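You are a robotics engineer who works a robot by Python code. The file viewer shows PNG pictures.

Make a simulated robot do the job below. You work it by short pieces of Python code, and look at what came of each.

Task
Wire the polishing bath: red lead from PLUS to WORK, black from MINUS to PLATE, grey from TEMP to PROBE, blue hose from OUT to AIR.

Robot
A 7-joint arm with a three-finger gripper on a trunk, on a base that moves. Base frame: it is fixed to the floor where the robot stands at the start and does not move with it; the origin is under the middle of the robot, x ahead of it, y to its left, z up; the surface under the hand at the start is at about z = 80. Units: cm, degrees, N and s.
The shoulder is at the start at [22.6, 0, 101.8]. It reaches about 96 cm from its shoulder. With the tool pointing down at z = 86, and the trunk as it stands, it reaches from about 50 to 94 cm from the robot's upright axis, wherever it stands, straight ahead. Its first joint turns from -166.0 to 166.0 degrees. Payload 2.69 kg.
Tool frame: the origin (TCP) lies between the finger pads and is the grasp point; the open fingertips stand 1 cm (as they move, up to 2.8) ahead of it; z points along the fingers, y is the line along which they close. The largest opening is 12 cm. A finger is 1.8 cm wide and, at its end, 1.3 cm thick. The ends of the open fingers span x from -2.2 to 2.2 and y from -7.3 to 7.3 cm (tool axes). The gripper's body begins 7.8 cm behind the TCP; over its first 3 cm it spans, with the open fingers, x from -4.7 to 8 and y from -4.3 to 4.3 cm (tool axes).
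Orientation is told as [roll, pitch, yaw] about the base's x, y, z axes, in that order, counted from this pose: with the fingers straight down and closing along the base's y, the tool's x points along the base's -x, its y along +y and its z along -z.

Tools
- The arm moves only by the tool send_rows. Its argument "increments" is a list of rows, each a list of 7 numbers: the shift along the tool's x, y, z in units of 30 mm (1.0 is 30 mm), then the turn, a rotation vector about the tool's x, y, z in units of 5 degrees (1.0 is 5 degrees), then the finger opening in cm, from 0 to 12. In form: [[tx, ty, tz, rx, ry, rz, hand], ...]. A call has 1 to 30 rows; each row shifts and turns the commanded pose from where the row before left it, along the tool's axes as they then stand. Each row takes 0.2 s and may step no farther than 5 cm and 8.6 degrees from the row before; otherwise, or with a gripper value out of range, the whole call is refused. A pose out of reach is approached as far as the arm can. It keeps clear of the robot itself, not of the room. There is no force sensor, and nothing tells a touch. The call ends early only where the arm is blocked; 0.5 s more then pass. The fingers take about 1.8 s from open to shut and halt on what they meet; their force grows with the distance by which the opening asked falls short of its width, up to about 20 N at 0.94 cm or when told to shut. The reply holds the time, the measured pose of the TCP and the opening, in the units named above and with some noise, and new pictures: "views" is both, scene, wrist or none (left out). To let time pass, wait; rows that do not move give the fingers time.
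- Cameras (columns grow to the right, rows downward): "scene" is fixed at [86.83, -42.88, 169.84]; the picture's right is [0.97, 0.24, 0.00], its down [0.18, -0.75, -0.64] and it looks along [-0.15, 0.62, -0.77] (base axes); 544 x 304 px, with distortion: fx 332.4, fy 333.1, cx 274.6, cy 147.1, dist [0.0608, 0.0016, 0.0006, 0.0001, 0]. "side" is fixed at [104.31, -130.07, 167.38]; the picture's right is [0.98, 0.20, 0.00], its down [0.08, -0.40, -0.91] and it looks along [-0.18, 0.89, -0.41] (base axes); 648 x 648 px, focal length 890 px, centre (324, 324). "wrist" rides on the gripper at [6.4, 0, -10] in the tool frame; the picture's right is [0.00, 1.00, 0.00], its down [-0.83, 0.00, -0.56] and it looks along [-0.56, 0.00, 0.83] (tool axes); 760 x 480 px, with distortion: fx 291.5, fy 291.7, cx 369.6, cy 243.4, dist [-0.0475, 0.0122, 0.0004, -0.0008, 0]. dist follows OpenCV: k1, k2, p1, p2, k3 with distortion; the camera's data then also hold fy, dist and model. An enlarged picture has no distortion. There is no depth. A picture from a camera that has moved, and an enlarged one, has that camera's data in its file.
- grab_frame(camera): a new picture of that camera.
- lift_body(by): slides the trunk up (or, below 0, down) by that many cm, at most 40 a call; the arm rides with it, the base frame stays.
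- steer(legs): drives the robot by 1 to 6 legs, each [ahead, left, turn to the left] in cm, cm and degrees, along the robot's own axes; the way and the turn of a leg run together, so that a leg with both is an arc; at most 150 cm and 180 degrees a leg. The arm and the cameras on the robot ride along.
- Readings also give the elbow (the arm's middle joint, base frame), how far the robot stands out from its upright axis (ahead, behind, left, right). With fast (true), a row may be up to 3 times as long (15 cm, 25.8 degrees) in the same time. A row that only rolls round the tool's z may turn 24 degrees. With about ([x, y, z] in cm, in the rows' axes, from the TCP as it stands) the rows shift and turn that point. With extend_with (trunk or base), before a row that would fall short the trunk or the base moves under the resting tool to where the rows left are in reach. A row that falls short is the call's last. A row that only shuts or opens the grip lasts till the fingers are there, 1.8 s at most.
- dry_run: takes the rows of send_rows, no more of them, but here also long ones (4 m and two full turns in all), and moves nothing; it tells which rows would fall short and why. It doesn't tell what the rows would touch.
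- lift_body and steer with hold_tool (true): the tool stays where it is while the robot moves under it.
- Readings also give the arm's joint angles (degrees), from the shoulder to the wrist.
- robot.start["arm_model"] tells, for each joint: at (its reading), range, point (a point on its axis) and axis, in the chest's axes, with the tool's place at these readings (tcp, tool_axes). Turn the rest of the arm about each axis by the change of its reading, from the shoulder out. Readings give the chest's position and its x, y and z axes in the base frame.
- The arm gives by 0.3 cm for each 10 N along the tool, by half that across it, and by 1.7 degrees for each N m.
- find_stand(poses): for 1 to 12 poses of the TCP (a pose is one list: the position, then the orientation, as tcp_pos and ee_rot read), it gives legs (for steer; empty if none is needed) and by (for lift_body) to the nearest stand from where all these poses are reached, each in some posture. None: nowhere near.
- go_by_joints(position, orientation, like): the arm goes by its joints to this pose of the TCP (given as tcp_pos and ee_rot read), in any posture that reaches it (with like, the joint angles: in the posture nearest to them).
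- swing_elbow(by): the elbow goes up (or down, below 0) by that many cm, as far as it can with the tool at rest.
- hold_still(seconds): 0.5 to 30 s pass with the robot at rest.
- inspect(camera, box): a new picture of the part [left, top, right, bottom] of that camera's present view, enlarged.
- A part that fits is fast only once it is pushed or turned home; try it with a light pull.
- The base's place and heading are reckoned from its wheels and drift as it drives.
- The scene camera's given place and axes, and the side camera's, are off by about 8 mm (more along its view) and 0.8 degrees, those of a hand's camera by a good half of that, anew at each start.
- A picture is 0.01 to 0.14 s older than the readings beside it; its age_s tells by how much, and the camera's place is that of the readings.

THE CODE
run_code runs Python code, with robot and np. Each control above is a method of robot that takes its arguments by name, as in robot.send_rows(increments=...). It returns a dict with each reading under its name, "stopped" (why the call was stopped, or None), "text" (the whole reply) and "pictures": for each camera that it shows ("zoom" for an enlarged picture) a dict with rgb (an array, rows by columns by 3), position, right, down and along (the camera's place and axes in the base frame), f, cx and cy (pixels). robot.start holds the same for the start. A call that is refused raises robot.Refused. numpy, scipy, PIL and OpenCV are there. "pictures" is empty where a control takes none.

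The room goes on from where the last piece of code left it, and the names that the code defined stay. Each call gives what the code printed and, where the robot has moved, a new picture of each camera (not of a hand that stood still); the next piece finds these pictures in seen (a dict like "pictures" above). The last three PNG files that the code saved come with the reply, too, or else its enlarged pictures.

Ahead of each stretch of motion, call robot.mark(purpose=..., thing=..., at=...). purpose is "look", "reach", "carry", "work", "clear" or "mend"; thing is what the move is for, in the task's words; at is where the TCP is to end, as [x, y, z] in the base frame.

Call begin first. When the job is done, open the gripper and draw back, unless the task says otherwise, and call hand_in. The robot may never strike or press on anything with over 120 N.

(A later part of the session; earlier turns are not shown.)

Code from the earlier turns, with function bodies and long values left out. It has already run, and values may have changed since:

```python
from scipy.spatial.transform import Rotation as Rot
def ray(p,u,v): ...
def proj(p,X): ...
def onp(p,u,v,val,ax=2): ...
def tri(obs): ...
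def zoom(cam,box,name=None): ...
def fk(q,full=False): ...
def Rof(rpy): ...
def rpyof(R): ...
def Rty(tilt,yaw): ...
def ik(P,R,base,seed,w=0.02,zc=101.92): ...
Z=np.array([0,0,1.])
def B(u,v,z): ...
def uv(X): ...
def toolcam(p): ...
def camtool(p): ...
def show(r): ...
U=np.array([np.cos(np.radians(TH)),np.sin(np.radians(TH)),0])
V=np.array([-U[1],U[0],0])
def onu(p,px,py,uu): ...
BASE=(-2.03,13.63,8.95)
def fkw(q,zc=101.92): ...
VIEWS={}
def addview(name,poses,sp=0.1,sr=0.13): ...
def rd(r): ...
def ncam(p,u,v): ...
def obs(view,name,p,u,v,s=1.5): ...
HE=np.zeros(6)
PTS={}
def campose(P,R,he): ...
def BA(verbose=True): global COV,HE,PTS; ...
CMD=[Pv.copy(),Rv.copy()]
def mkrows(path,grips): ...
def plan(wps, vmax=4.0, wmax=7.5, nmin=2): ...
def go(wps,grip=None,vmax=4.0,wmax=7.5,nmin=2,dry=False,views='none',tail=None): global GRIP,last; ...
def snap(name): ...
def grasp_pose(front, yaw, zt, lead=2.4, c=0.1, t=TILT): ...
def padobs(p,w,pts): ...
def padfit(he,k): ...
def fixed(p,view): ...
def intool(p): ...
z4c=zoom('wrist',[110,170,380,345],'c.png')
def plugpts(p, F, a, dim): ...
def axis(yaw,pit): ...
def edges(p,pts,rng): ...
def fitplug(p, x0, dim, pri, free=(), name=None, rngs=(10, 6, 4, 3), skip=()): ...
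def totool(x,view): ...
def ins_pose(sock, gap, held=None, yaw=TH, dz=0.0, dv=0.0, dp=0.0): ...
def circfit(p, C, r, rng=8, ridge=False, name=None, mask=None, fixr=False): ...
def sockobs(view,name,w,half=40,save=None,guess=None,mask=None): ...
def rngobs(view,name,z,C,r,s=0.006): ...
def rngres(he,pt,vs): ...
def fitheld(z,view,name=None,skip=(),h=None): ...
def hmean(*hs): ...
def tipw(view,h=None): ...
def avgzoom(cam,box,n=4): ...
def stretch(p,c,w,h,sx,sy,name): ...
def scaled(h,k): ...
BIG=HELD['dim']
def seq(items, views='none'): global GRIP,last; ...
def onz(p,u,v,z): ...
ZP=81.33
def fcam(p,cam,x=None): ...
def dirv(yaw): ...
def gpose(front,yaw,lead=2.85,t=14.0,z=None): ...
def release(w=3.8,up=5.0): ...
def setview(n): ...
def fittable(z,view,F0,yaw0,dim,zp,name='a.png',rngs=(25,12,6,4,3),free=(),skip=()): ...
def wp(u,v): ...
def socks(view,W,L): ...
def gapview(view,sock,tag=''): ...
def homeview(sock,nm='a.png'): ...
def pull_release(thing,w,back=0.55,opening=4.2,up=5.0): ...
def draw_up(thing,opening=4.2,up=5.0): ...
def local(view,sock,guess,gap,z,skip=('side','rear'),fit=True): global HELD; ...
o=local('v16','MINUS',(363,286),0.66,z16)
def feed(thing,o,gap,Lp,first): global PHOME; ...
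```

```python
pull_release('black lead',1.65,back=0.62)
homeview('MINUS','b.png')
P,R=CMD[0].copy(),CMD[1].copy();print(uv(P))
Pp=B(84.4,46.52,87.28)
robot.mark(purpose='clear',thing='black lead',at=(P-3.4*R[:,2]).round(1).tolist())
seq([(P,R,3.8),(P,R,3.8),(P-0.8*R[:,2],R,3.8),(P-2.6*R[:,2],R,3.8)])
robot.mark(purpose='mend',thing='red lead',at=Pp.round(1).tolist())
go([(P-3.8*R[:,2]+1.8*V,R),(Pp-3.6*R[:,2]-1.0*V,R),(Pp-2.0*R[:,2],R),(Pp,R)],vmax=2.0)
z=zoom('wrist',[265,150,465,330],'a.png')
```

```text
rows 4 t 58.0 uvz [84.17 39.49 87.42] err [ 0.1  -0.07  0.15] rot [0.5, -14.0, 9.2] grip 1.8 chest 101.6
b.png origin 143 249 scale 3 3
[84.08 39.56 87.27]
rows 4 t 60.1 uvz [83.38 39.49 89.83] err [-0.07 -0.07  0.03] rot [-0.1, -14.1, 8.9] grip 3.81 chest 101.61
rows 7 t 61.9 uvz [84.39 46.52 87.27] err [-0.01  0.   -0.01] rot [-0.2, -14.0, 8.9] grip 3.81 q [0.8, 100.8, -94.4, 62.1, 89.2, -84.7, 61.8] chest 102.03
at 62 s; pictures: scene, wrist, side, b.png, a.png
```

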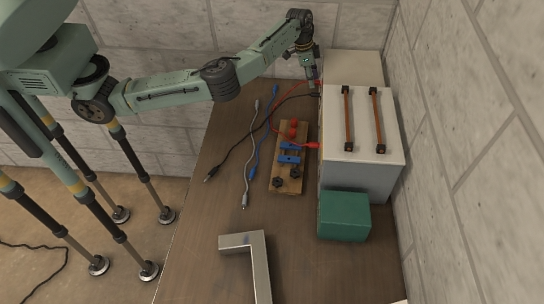

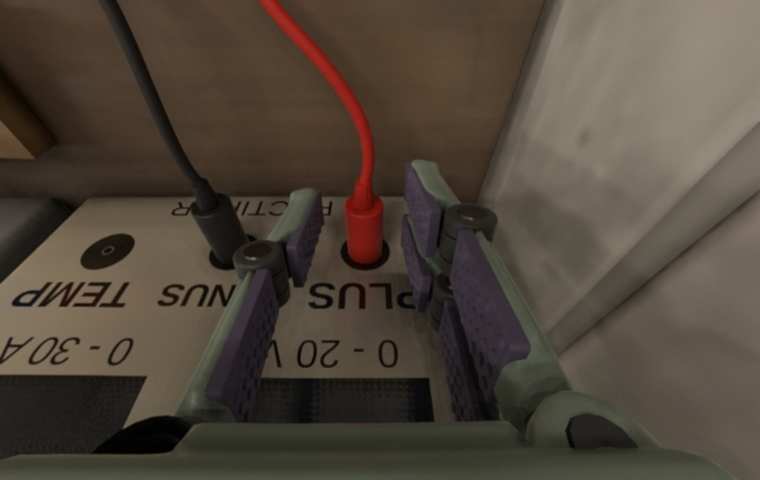

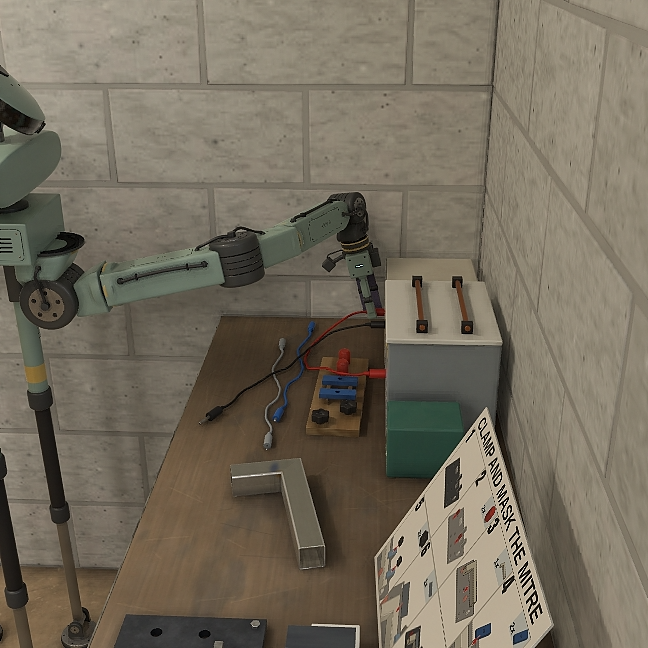

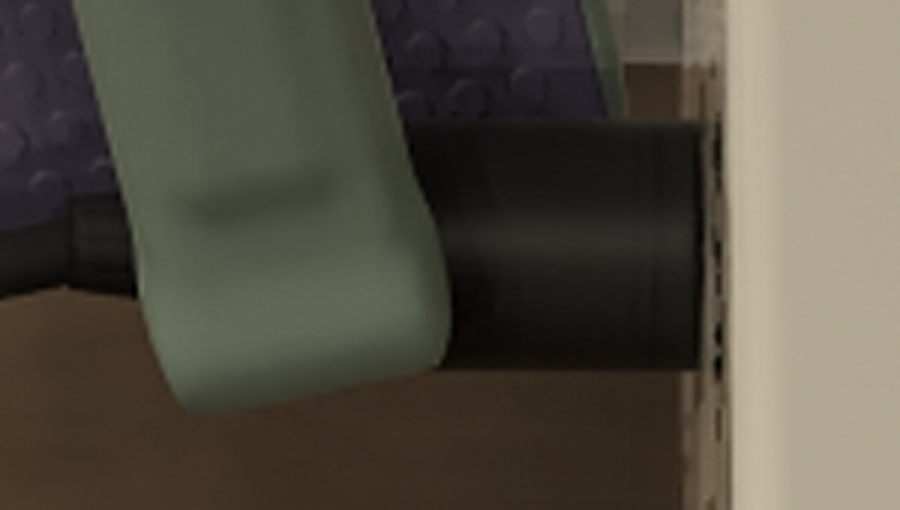

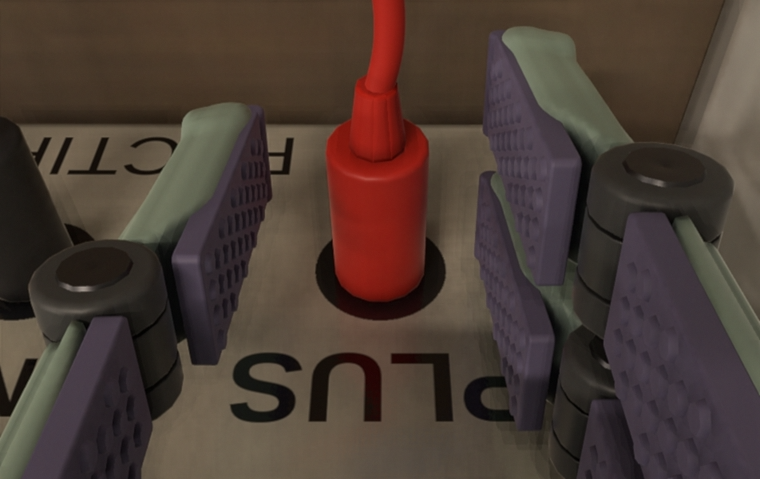

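```python
P,R=CMD[0]+B(0.18,0.09,0.03),CMD[1].copy()
robot.mark(purpose='mend',thing='red lead',at=(P+0.1*U).round(1).tolist())
seq([(P,R,2.6),(P,R,0.0),(P+0.25*U,R,0.0),(P+0.5*U,R,0.0),(P+0.72*U-0.05*Z,R,0.0)])
zs9=avgzoom('side',[350,285,410,345]);stretch(zs9,[300,265],260,150,4,4,'a.png')
z=zoom('wrist',[265,150,465,330],'b.png')
zN=zoom('scene',[185,130,285,195],'c.png')
```

```text
rows 5 t 63.6 uvz [84.62 46.66 87.15] err [-0.68  0.05 -0.11] rot [-0.3, -13.4, 8.8] grip 1.8 chest 102.02
a.png origin 170 190 scale 4 4
at 64 s; pictures: scene, wrist, side, a.png, b.png, c.png
```

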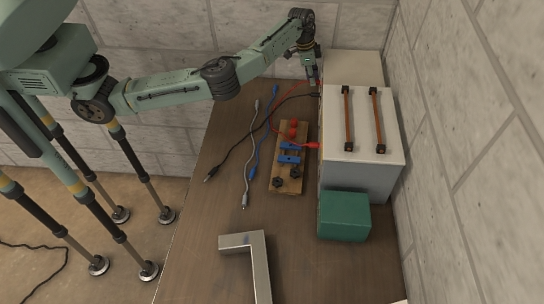

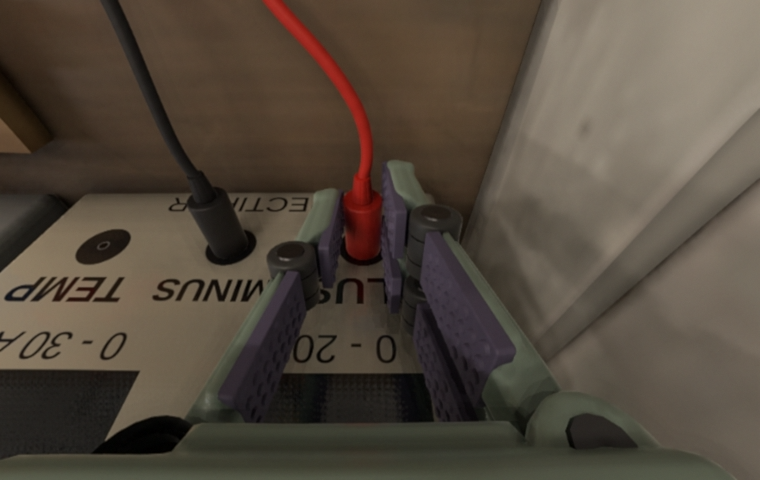

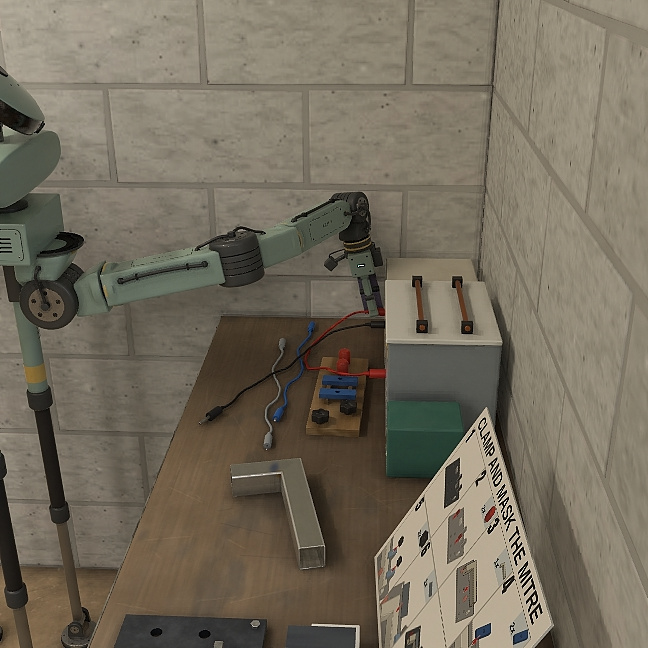

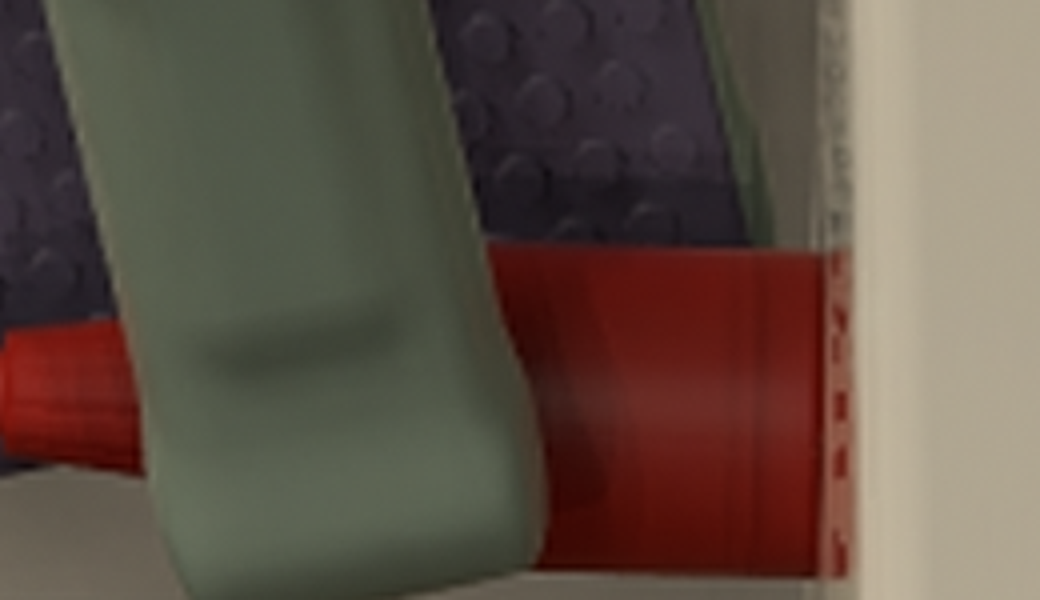

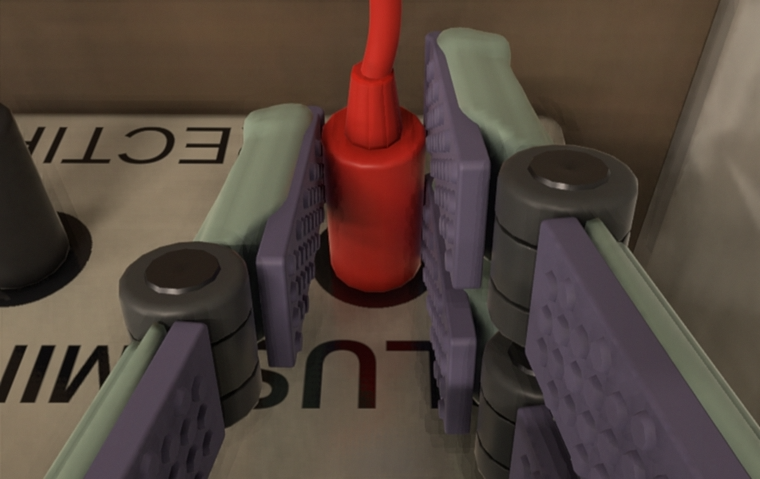

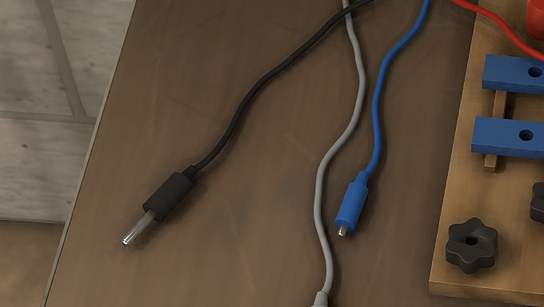

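```python
zS=zoom('side',[180,375,288,483],'a.png')
a=onp(fcam(zN,'scene'),123.5,243,ZP);b=onp(fcam(zN,'scene'),195,168,ZP);yaw=np.degrees(np.arctan2(*(a-b)[[1,0]]));print(uv(a),uv(b),np.linalg.norm(a-b),yaw)
Fr=a-2.95*dirv(yaw);Pg,Rg=gpose(Fr,yaw);Ppre=Pg-4*Rg[:,2];print(uv(Pg))
q,e,el=ik(Pg,Rg,BASE,np.array([70,105,-90,130,100,-90,165.]));print(q,e,uv(el))
P,R=CMD[0].copy(),CMD[1].copy()
wps=[(P-0.7*U-5*R[:,2],R),(B(73,34,95),Rty(14,-20)),(B(58,11,94),Rty(14,-88)),(Ppre,Rg),(Pg,Rg)]
r=go(wps,dry=True)
```

```text
[51.84  1.45 81.33] [55.37  7.85 81.33] 7.307084974120394 -109.92015681264725
[54.64  6.53 83.22]
[ 71.27 124.   -97.65 132.22 110.96 -76.43 172.  ] 1.2402762633940905 [ 35.68 -13.64 121.66]
21 every row is in reach
at 64 s; pictures: scene, wrist, side, a.png
```

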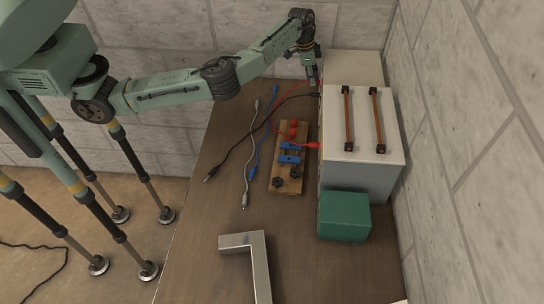

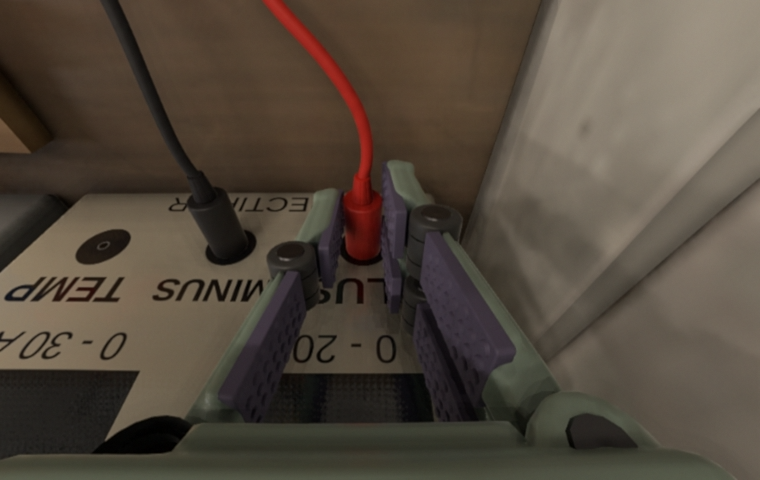

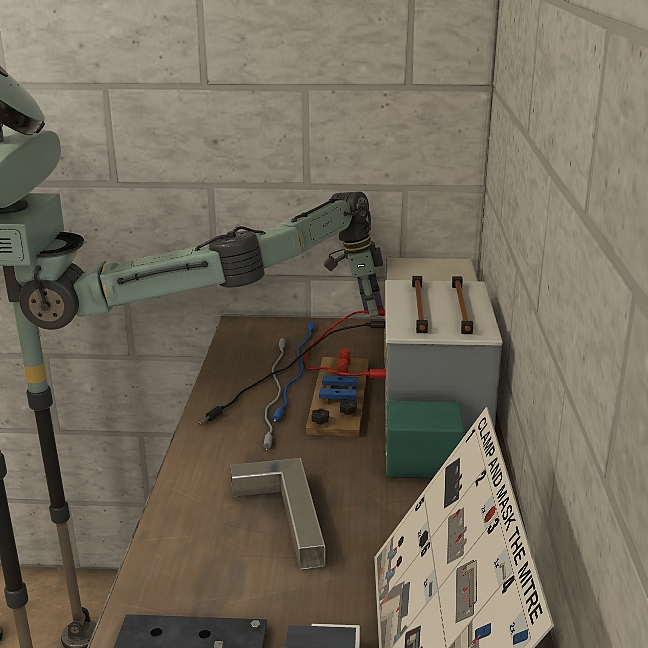

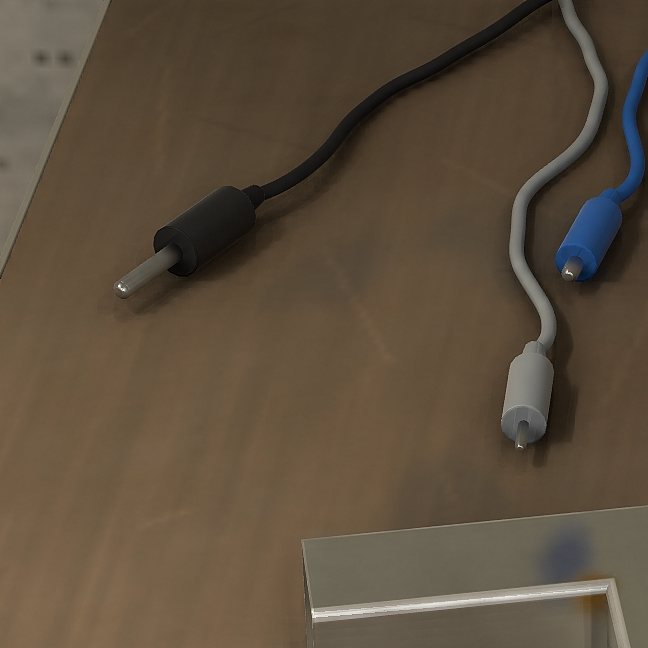

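```python
def gpose2(front,yawp,yawh,lead=2.88,piv=1.7):
    return gpose(front-piv*dirv(yawp)+piv*dirv(yawh),yawh,lead=lead)
Pg,Rg=gpose2(Fr,yaw,-105);Ppre=Pg-4*Rg[:,2]
P,R=CMD[0]-0.7*U,CMD[1].copy()
robot.mark(purpose='clear',thing='red lead',at=(P-5*R[:,2]).round(1).tolist())
seq([(P+0.1*U,R,3.8),(P,R,3.8),(P-0.6*R[:,2],R,3.8),(P-2.5*R[:,2],R,3.8),(P-5*R[:,2]-0.5*U,R,4.6)])
robot.mark(purpose='reach',thing='black lead',at=Pg.round(1).tolist())
wps=[(B(73,34,95),Rty(14,-20)),(B(59,12,93.5),Rty(14,-85)),(Ppre,Rg)]
r=go(wps,grip=4.6,dry=True)
if 'every row' in r['text']:
    go(wps,grip=4.6)
    W17=snap('v17');setview('v17');z17=zoom('wrist',[265,120,465,260])
    x,d,e,sd=fitplug(fixed(z17,'v17'),np.r_[Fr,yaw,0],BIG,lambda x:[x[4]/.1,(x[2]-ZP)/.02],name='a.png',rngs=(25,12,6,4,3));print(uv(x[:3]),x[3:],e)
```

```text
rows 5 t 65.2 uvz [83.   46.56 92.14] err [ 0.09 -0.05  0.03] rot [0.3, -13.8, 8.7] grip 4.59 chest 101.86
18 every row is in reach
rows 18 t 69.3 uvz [54.92  7.56 87.1 ] err [-0.04  0.08 -0.  ] rot [0.0, -14.0, -105.1] grip 4.59 q [71.7, 118.3, -87.4, 132.7, 111.3, -86.8, 172.7] chest 101.88
[53.28  3.97 81.13] [-109.39    0.05] 1.283288726108698
at 69 s; pictures: scene, wrist, side, a.png
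```

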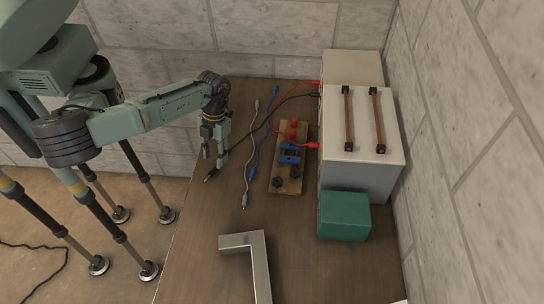

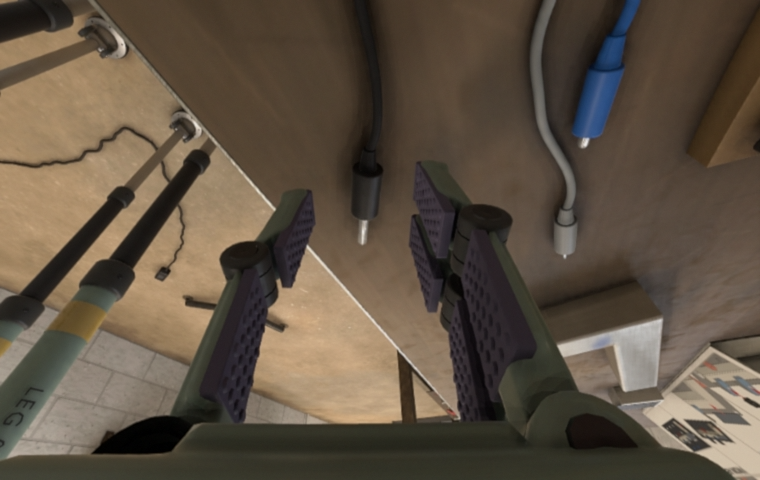

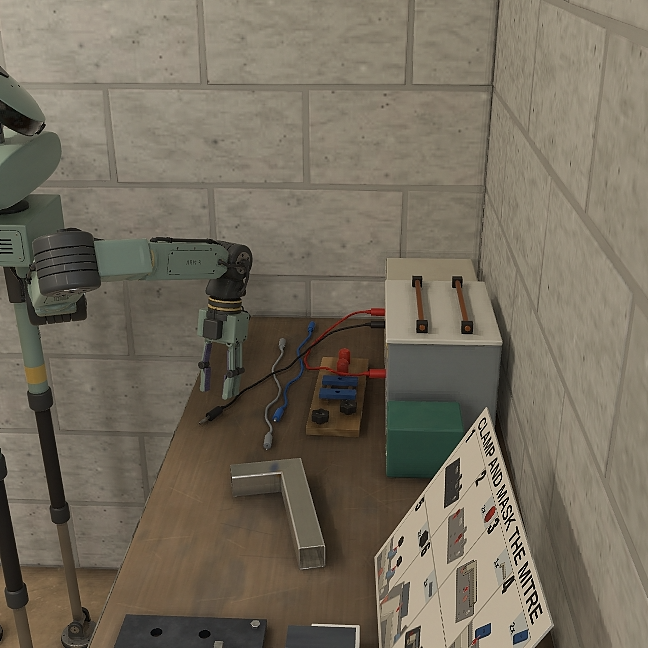

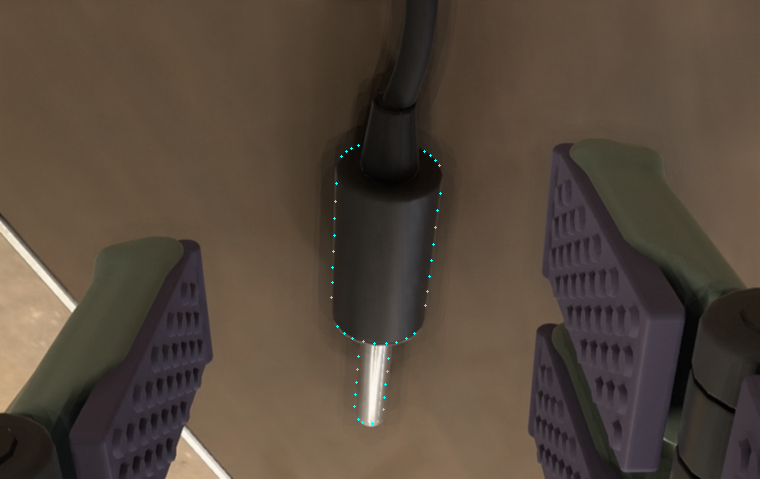

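```python
def toz(X,view,z):
    c=campose(VIEWS[view]['Pf'],VIEWS[view]['Rf'],HE)[0];return c+(X-c)*(z-c[2])/(X[2]-c[2])
Fr=toz(x[:3],'v17',ZP);off=VIEWS['v17']['P']-CMD[0];print(uv(Fr),uv(off))
Pg,Rg=gpose2(Fr,x[3],-105,lead=2.85);Pg=Pg-0.7*off*[1,1,0]+0.04*Z;print(uv(Pg))
robot.mark(purpose='reach',thing='black lead',at=Pg.round(1).tolist())
r=go([(Pg,Rg)],grip=3.4,vmax=1.5,dry=True)
if 'every row' in r['text']:
    go([(Pg,Rg)],grip=3.4,vmax=1.5,tail=[0.0])
    W18=snap('v18');setview('v18');z18=zoom('wrist',[265,150,465,310])
    x,d,e,sd=fitplug(fixed(z18,'v18'),np.r_[Fr,-105,0],BIG,lambda x:[x[4]/.03,(x[2]-ZP)/.003],skip=('side','rear'),rngs=(15,8,4,3),name='a.png')
    F,a=totool(x,'v18');HELD=dict(F=F,a=a,dim=BIG);print(uv(x[:3]),x[3:],F,a,np.degrees(np.arctan2(a[2],-a[0])),'lead',F@a,e)
```

```text
[53.35  4.13 81.33] [-0.06  0.15 -0.08]
[54.67  6.57 83.26]
5 every row is in reach
rows 6 t 71.4 uvz [54.6   6.56 83.17] err [-0.07 -0.01 -0.09] rot [0.1, -14.0, -105.1] grip 1.82 q [71.1, 120.3, -94.9, 134.4, 107.7, -79.9, 172.5] chest 101.79
[53.46  4.28 81.33] [-108.53   -0.  ] [-2.09 -0.08  2.45] [-0.97 -0.06  0.24] 13.926860837342712 lead 2.618576651440477 1.4368366552932974
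at 71 s; pictures: scene, wrist, side, a.png
```

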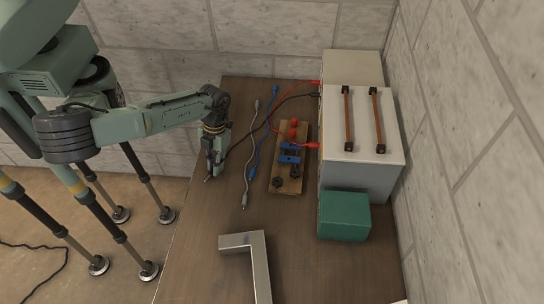

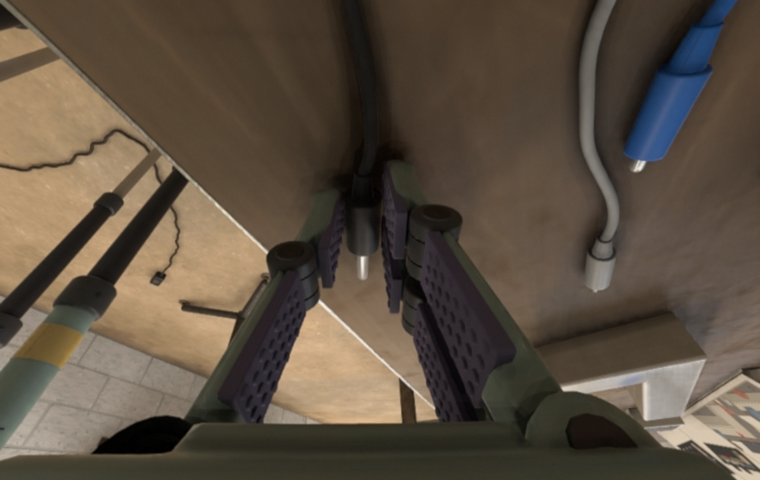

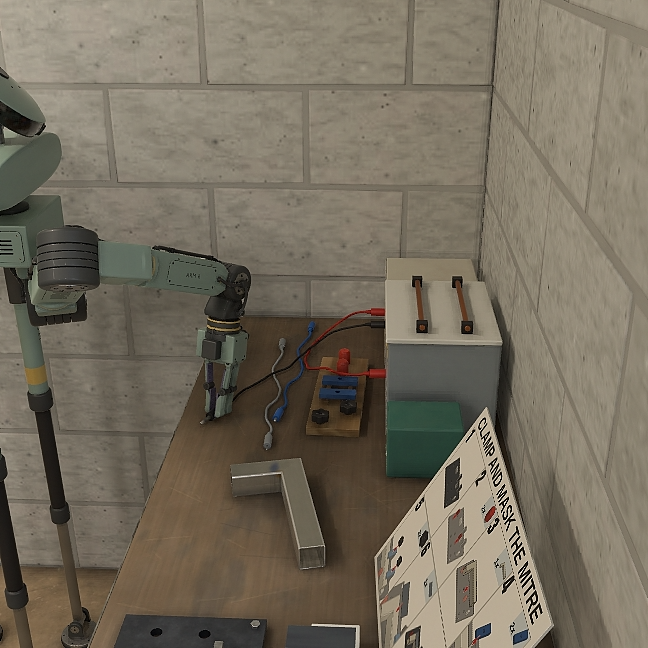

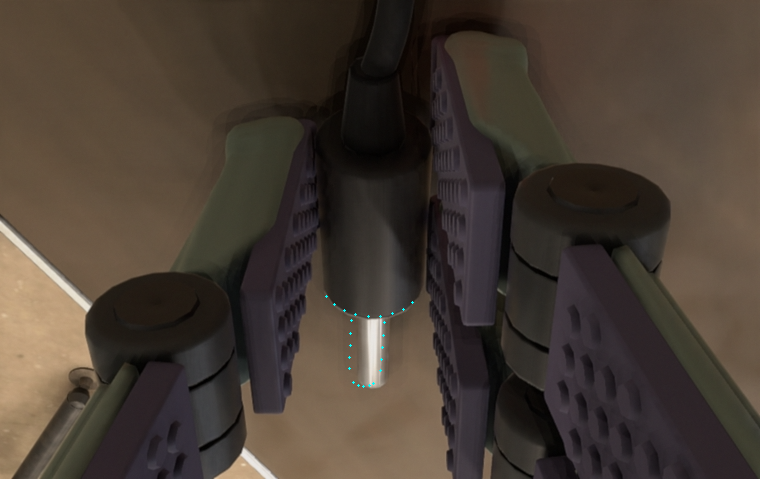

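```python
a=np.array([-np.cos(np.radians(13.9)),-0.01,np.sin(np.radians(13.9))]);HELD=dict(F=np.array([-2.25,-0.04,2.55]),a=a/np.linalg.norm(a),dim=BIG)
Pi,Ri=ins_pose(PTS['PLATE'],1.15,dz=0.1,dv=-0.1);print(uv(Pi),rpyof(Ri))
wps=[(Pg+B(1.0,1.0,5),Rty(14,-98)),(B(65,9,93),Rty(14,-48)),(B(77.5,9,91),Rty(14,3)),(Pi,Ri)]
robot.mark(purpose='carry',thing='black lead',at=Pi.round(1).tolist())
r=go(wps,vmax=3.2,wmax=7,dry=True)
if 'every row' in r['text']:
    go(wps,vmax=3.2,wmax=7)
    W19=snap('v19');setview('v19');z19=zoom('wrist',[265,150,465,330],'c.png')
    gapview('v19','PLATE')
```

```text
[80.47  8.84 87.26] [ -0.   -13.9    9.57]
20 every row is in reach
rows 20 t 75.9 uvz [80.41  8.82 87.16] err [-0.06 -0.02 -0.1 ] rot [0.2, -14.0, 9.3] grip 1.82 q [54.8, 96.0, -83.7, 97.6, 87.3, -85.1, 43.3] chest 102.12
scene pred tip [371.73 282.02] sock [640.24 281.38] px/cm u [199.78   6.  ] z [ 17.83 -60.75] v [  0.31 -78.52]
side pred tip [187.5  307.04] sock [637.54 303.  ] px/cm u [335.1    3.22] z [   7.42 -147.94] v [ -3.49 -79.12]
at 76 s; pictures: scene, wrist, side, c.png, a.png, b.png
```

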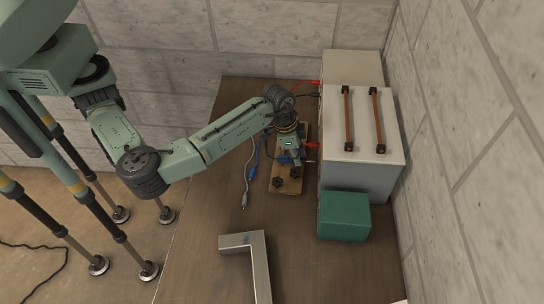

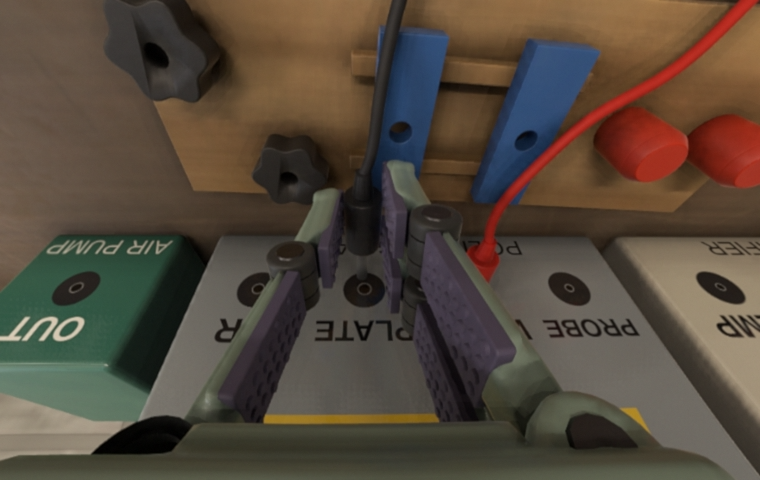

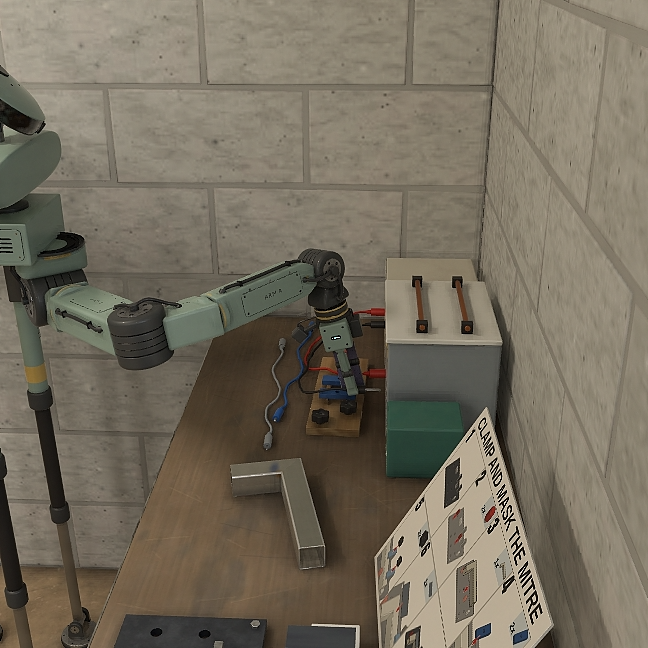

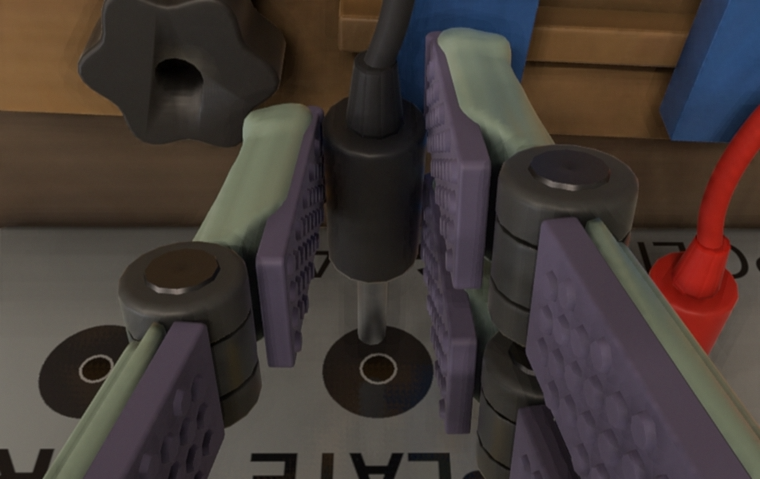

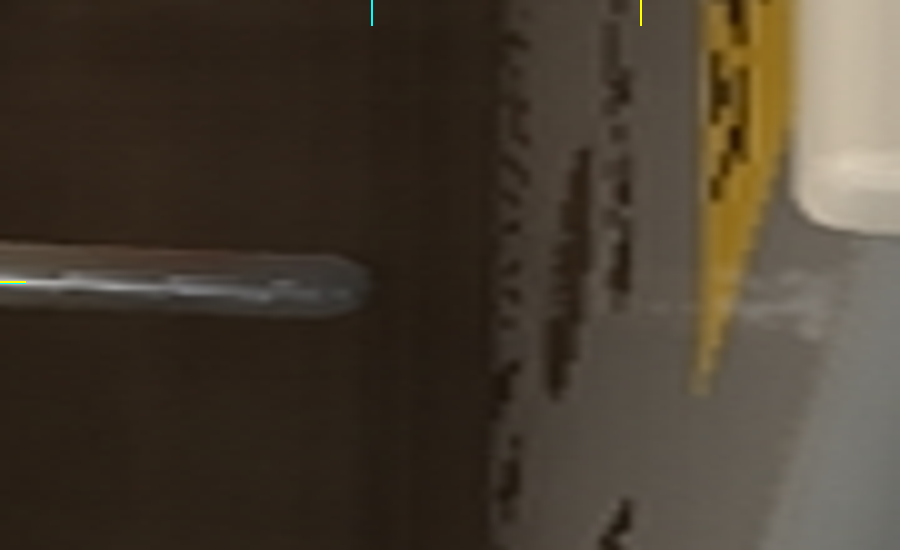

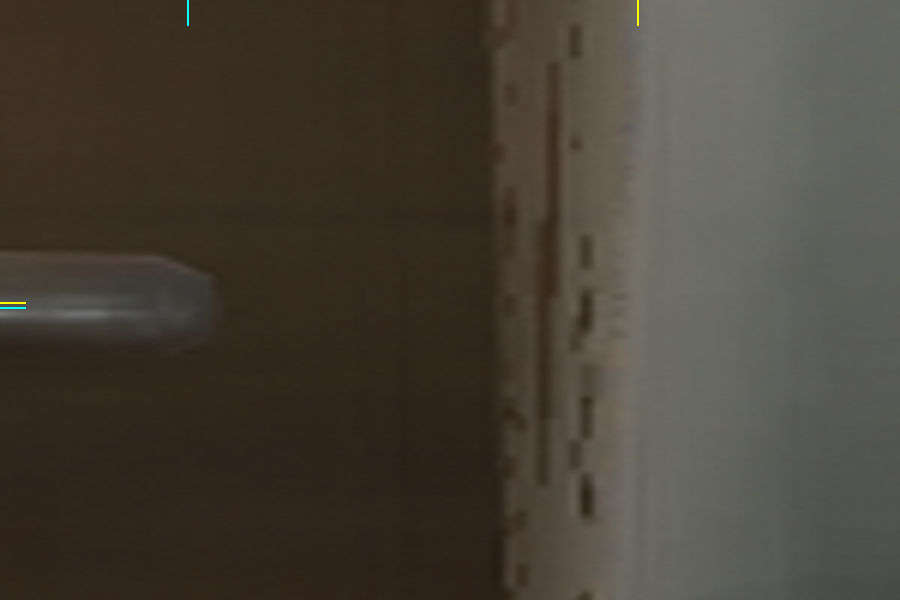

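```python
o=local('v19','PLATE',(364,289),0.99,z19)
for n,g in (('OUT',(76,288.5)),('PROBE',(569.5,289))):
    z,C,r=sockobs('v19',n,W19,guess=g);c=fixed(z,'v19')['position'];print(n,'by size',uv(c+(C-c)*1.292/r))
```

```text
plug front [82.98  8.79 85.23] yaw,pitch [7.68 0.78] tip [85.95  8.72 85.27] rms 0.47 | tool F [-2.15 -0.07  2.53] tilt 13.12 tip [-5.05 -0.16  3.2 ]
socket [87.17  8.87 85.26] | by models: gap 1.22 dv,dz [-0.15  0.01] | by given gap: dv,dz [-0.15 -0.16]
OUT disc [87.3  -9.48 85.09] 1.316 0.33 ring [87.3  -9.52 85.06] 0.363 0.34
OUT by size [87.02 -9.14 85.28]
PROBE disc [87.3  22.   85.22] 1.286 0.23 ring [87.3  22.03 85.2 ] 0.258 0.35
PROBE by size [87.37 22.06 85.18]
at 76 s; pictures: a.png
```

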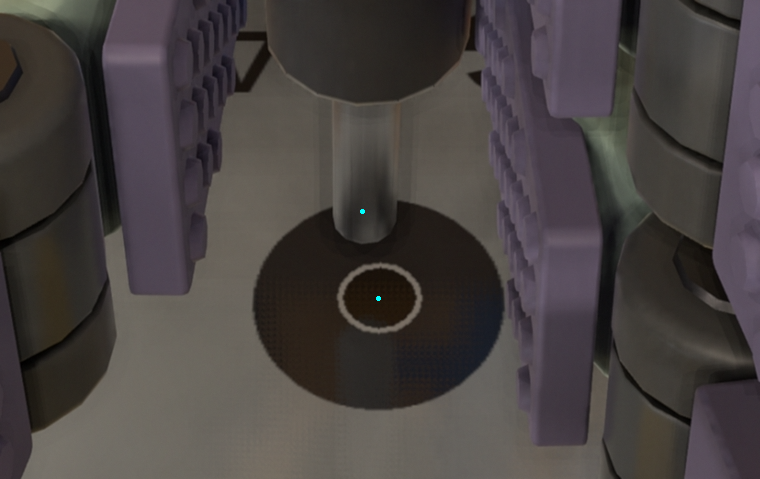

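```python
def feed(thing,o,gap,Lp,first,dyaw=0.0,dpitch=0.0):
    global PHOME
    tip=HELD['F']+HELD['a']*HELD['dim']['Lp'];R0=CMD[1]
    R1=Rot.from_rotvec(np.radians(dyaw)*Z-np.radians(dpitch)*V).as_matrix()@R0
    P0=CMD[0]+R0@tip-R1@tip+B(gap*.5,-o[1],-o[2]);PHOME=P0+(gap*.5+Lp)*U
    robot.mark(purpose='work',thing=thing,at=PHOME.round(1).tolist())
    go([(P0,R1),(P0+gap*.5*U,R1),(P0+(gap*.5+first)*U,R1)],vmax=0.5)
    return zoom('wrist',[265,150,465,330],'a.png')
z=feed('black lead',[0,-0.13,-0.16],0.99,2.98,0.8,dyaw=0.6)
```

```text
rows 6 t 77.4 uvz [82.1   8.88 87.34] err [-0.16 -0.03 -0.08] rot [0.2, -13.9, 10.1] grip 1.82 q [52.5, 95.8, -83.6, 93.4, 87.2, -85.3, 40.5] chest 102.11
at 77 s; pictures: scene, wrist, side, a.png
```

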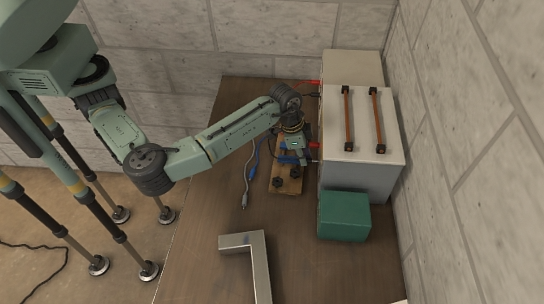

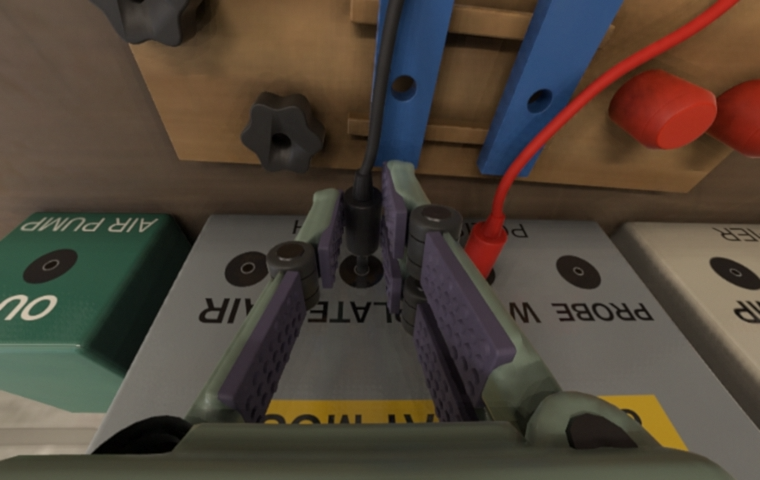

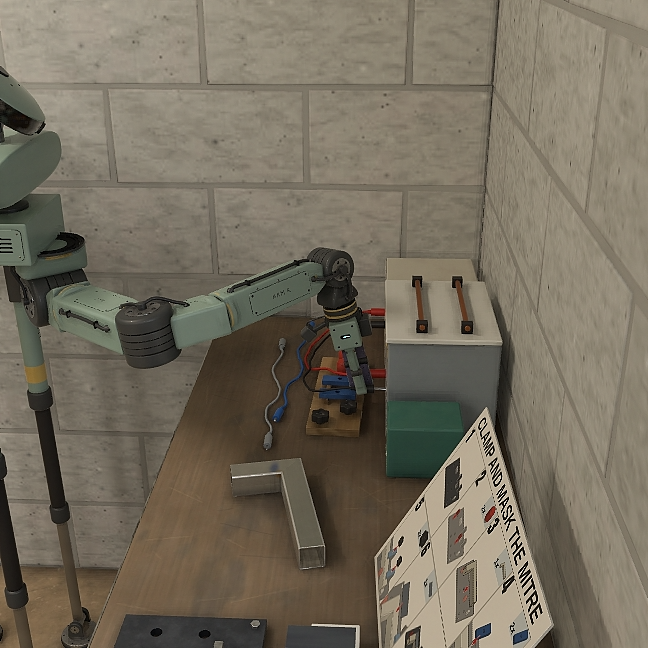

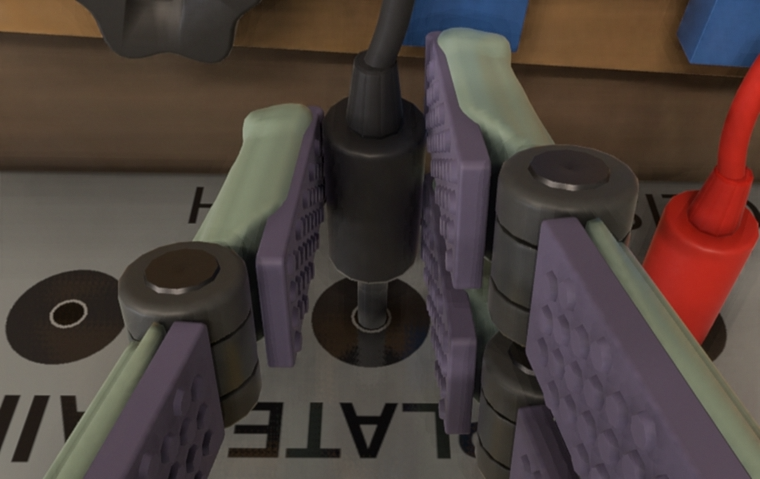

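```python
go([(PHOME+0.72*U-0.08*Z,CMD[1])],vmax=0.6)
homeview('PLATE');z=zoom('wrist',[265,150,465,330],'b.png')
```

```text
rows 7 t 79.0 uvz [84.43  8.85 87.53] err [-0.73 -0.06  0.19] rot [0.0, -13.0, 10.0] grip 1.82 q [48.7, 95.5, -83.7, 86.7, 87.2, -86.2, 37.5] chest 101.95
a.png origin 139 239 scale 3 3
at 79 s; pictures: scene, wrist, side, a.png, b.png
```

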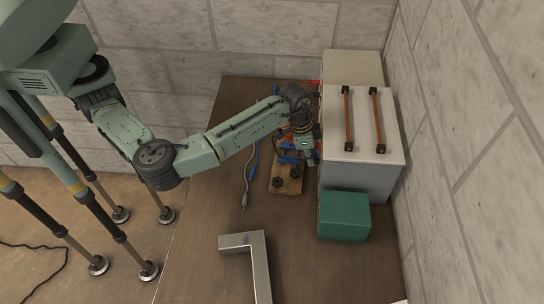

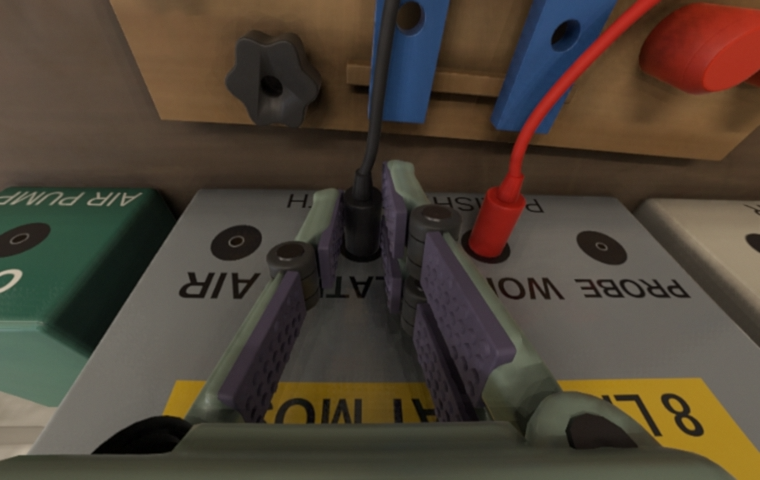

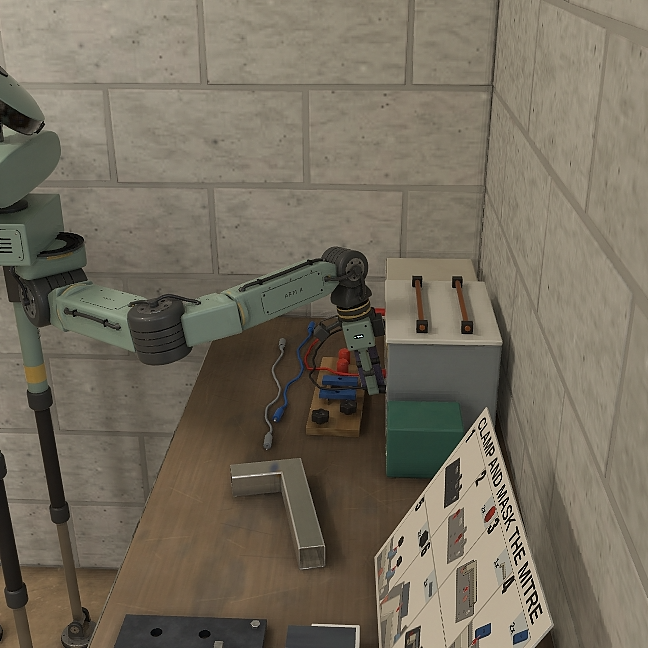

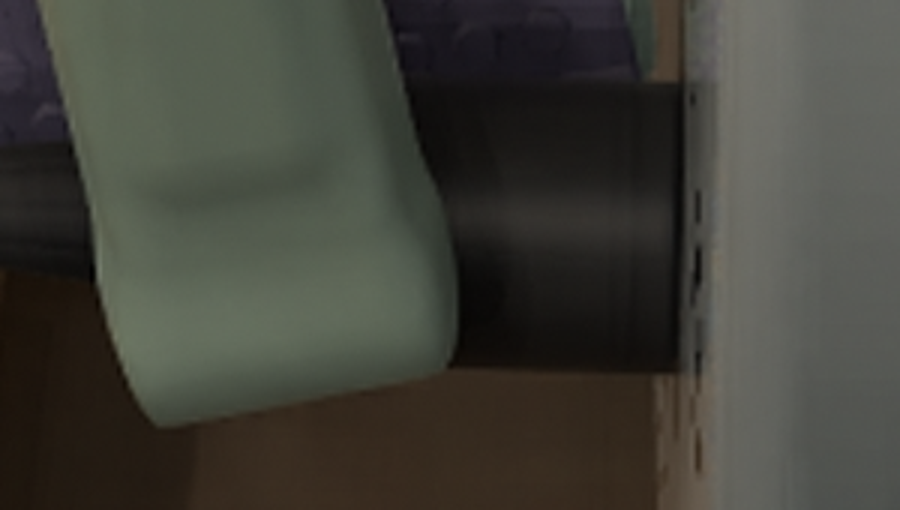

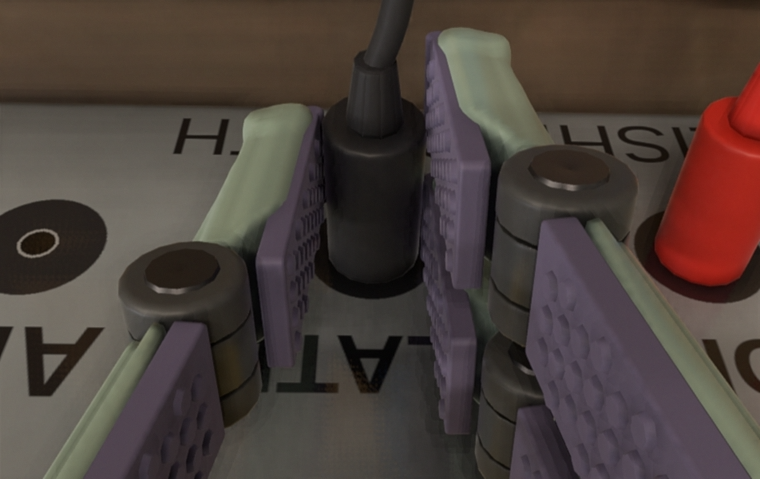

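```python
pull_release('black lead',1.66,back=0.65)
homeview('PLATE','a.png')
ZS=80.45+0.7
g0=dict(r=.7,L=3.2,rp=.17,Lp=1.3,vis=0.75)
x,GREY=fittable(z4c,'v4',B(64.3,39.1,ZS),99,g0,ZS,name='b.png',rngs=(14,8,4,3),free=('r','L','rp','Lp'));xgF=x
zS=zoom('side',[250,305,358,413],'c.png')
```

```text
rows 4 t 80.2 uvz [84.12  8.9  87.47] err [ 0.01 -0.01  0.13] rot [0.1, -14.3, 9.8] grip 1.84 chest 101.88
a.png origin 139 239 scale 3 3
code20:12: RuntimeWarning: invalid value encountered in sqrt
  n=w*(rp/D)+sg*s*np.sqrt(1-(rp/D)**2)
front [64.21 39.14 81.15] yaw,pitch [100.73   0.25] rms 0.6 {'r': 0.681, 'L': 3.198, 'rp': 0.17, 'Lp': 1.341, 'vis': 0.75}
at 80 s; pictures: scene, wrist, side, a.png, b.png, c.png
```

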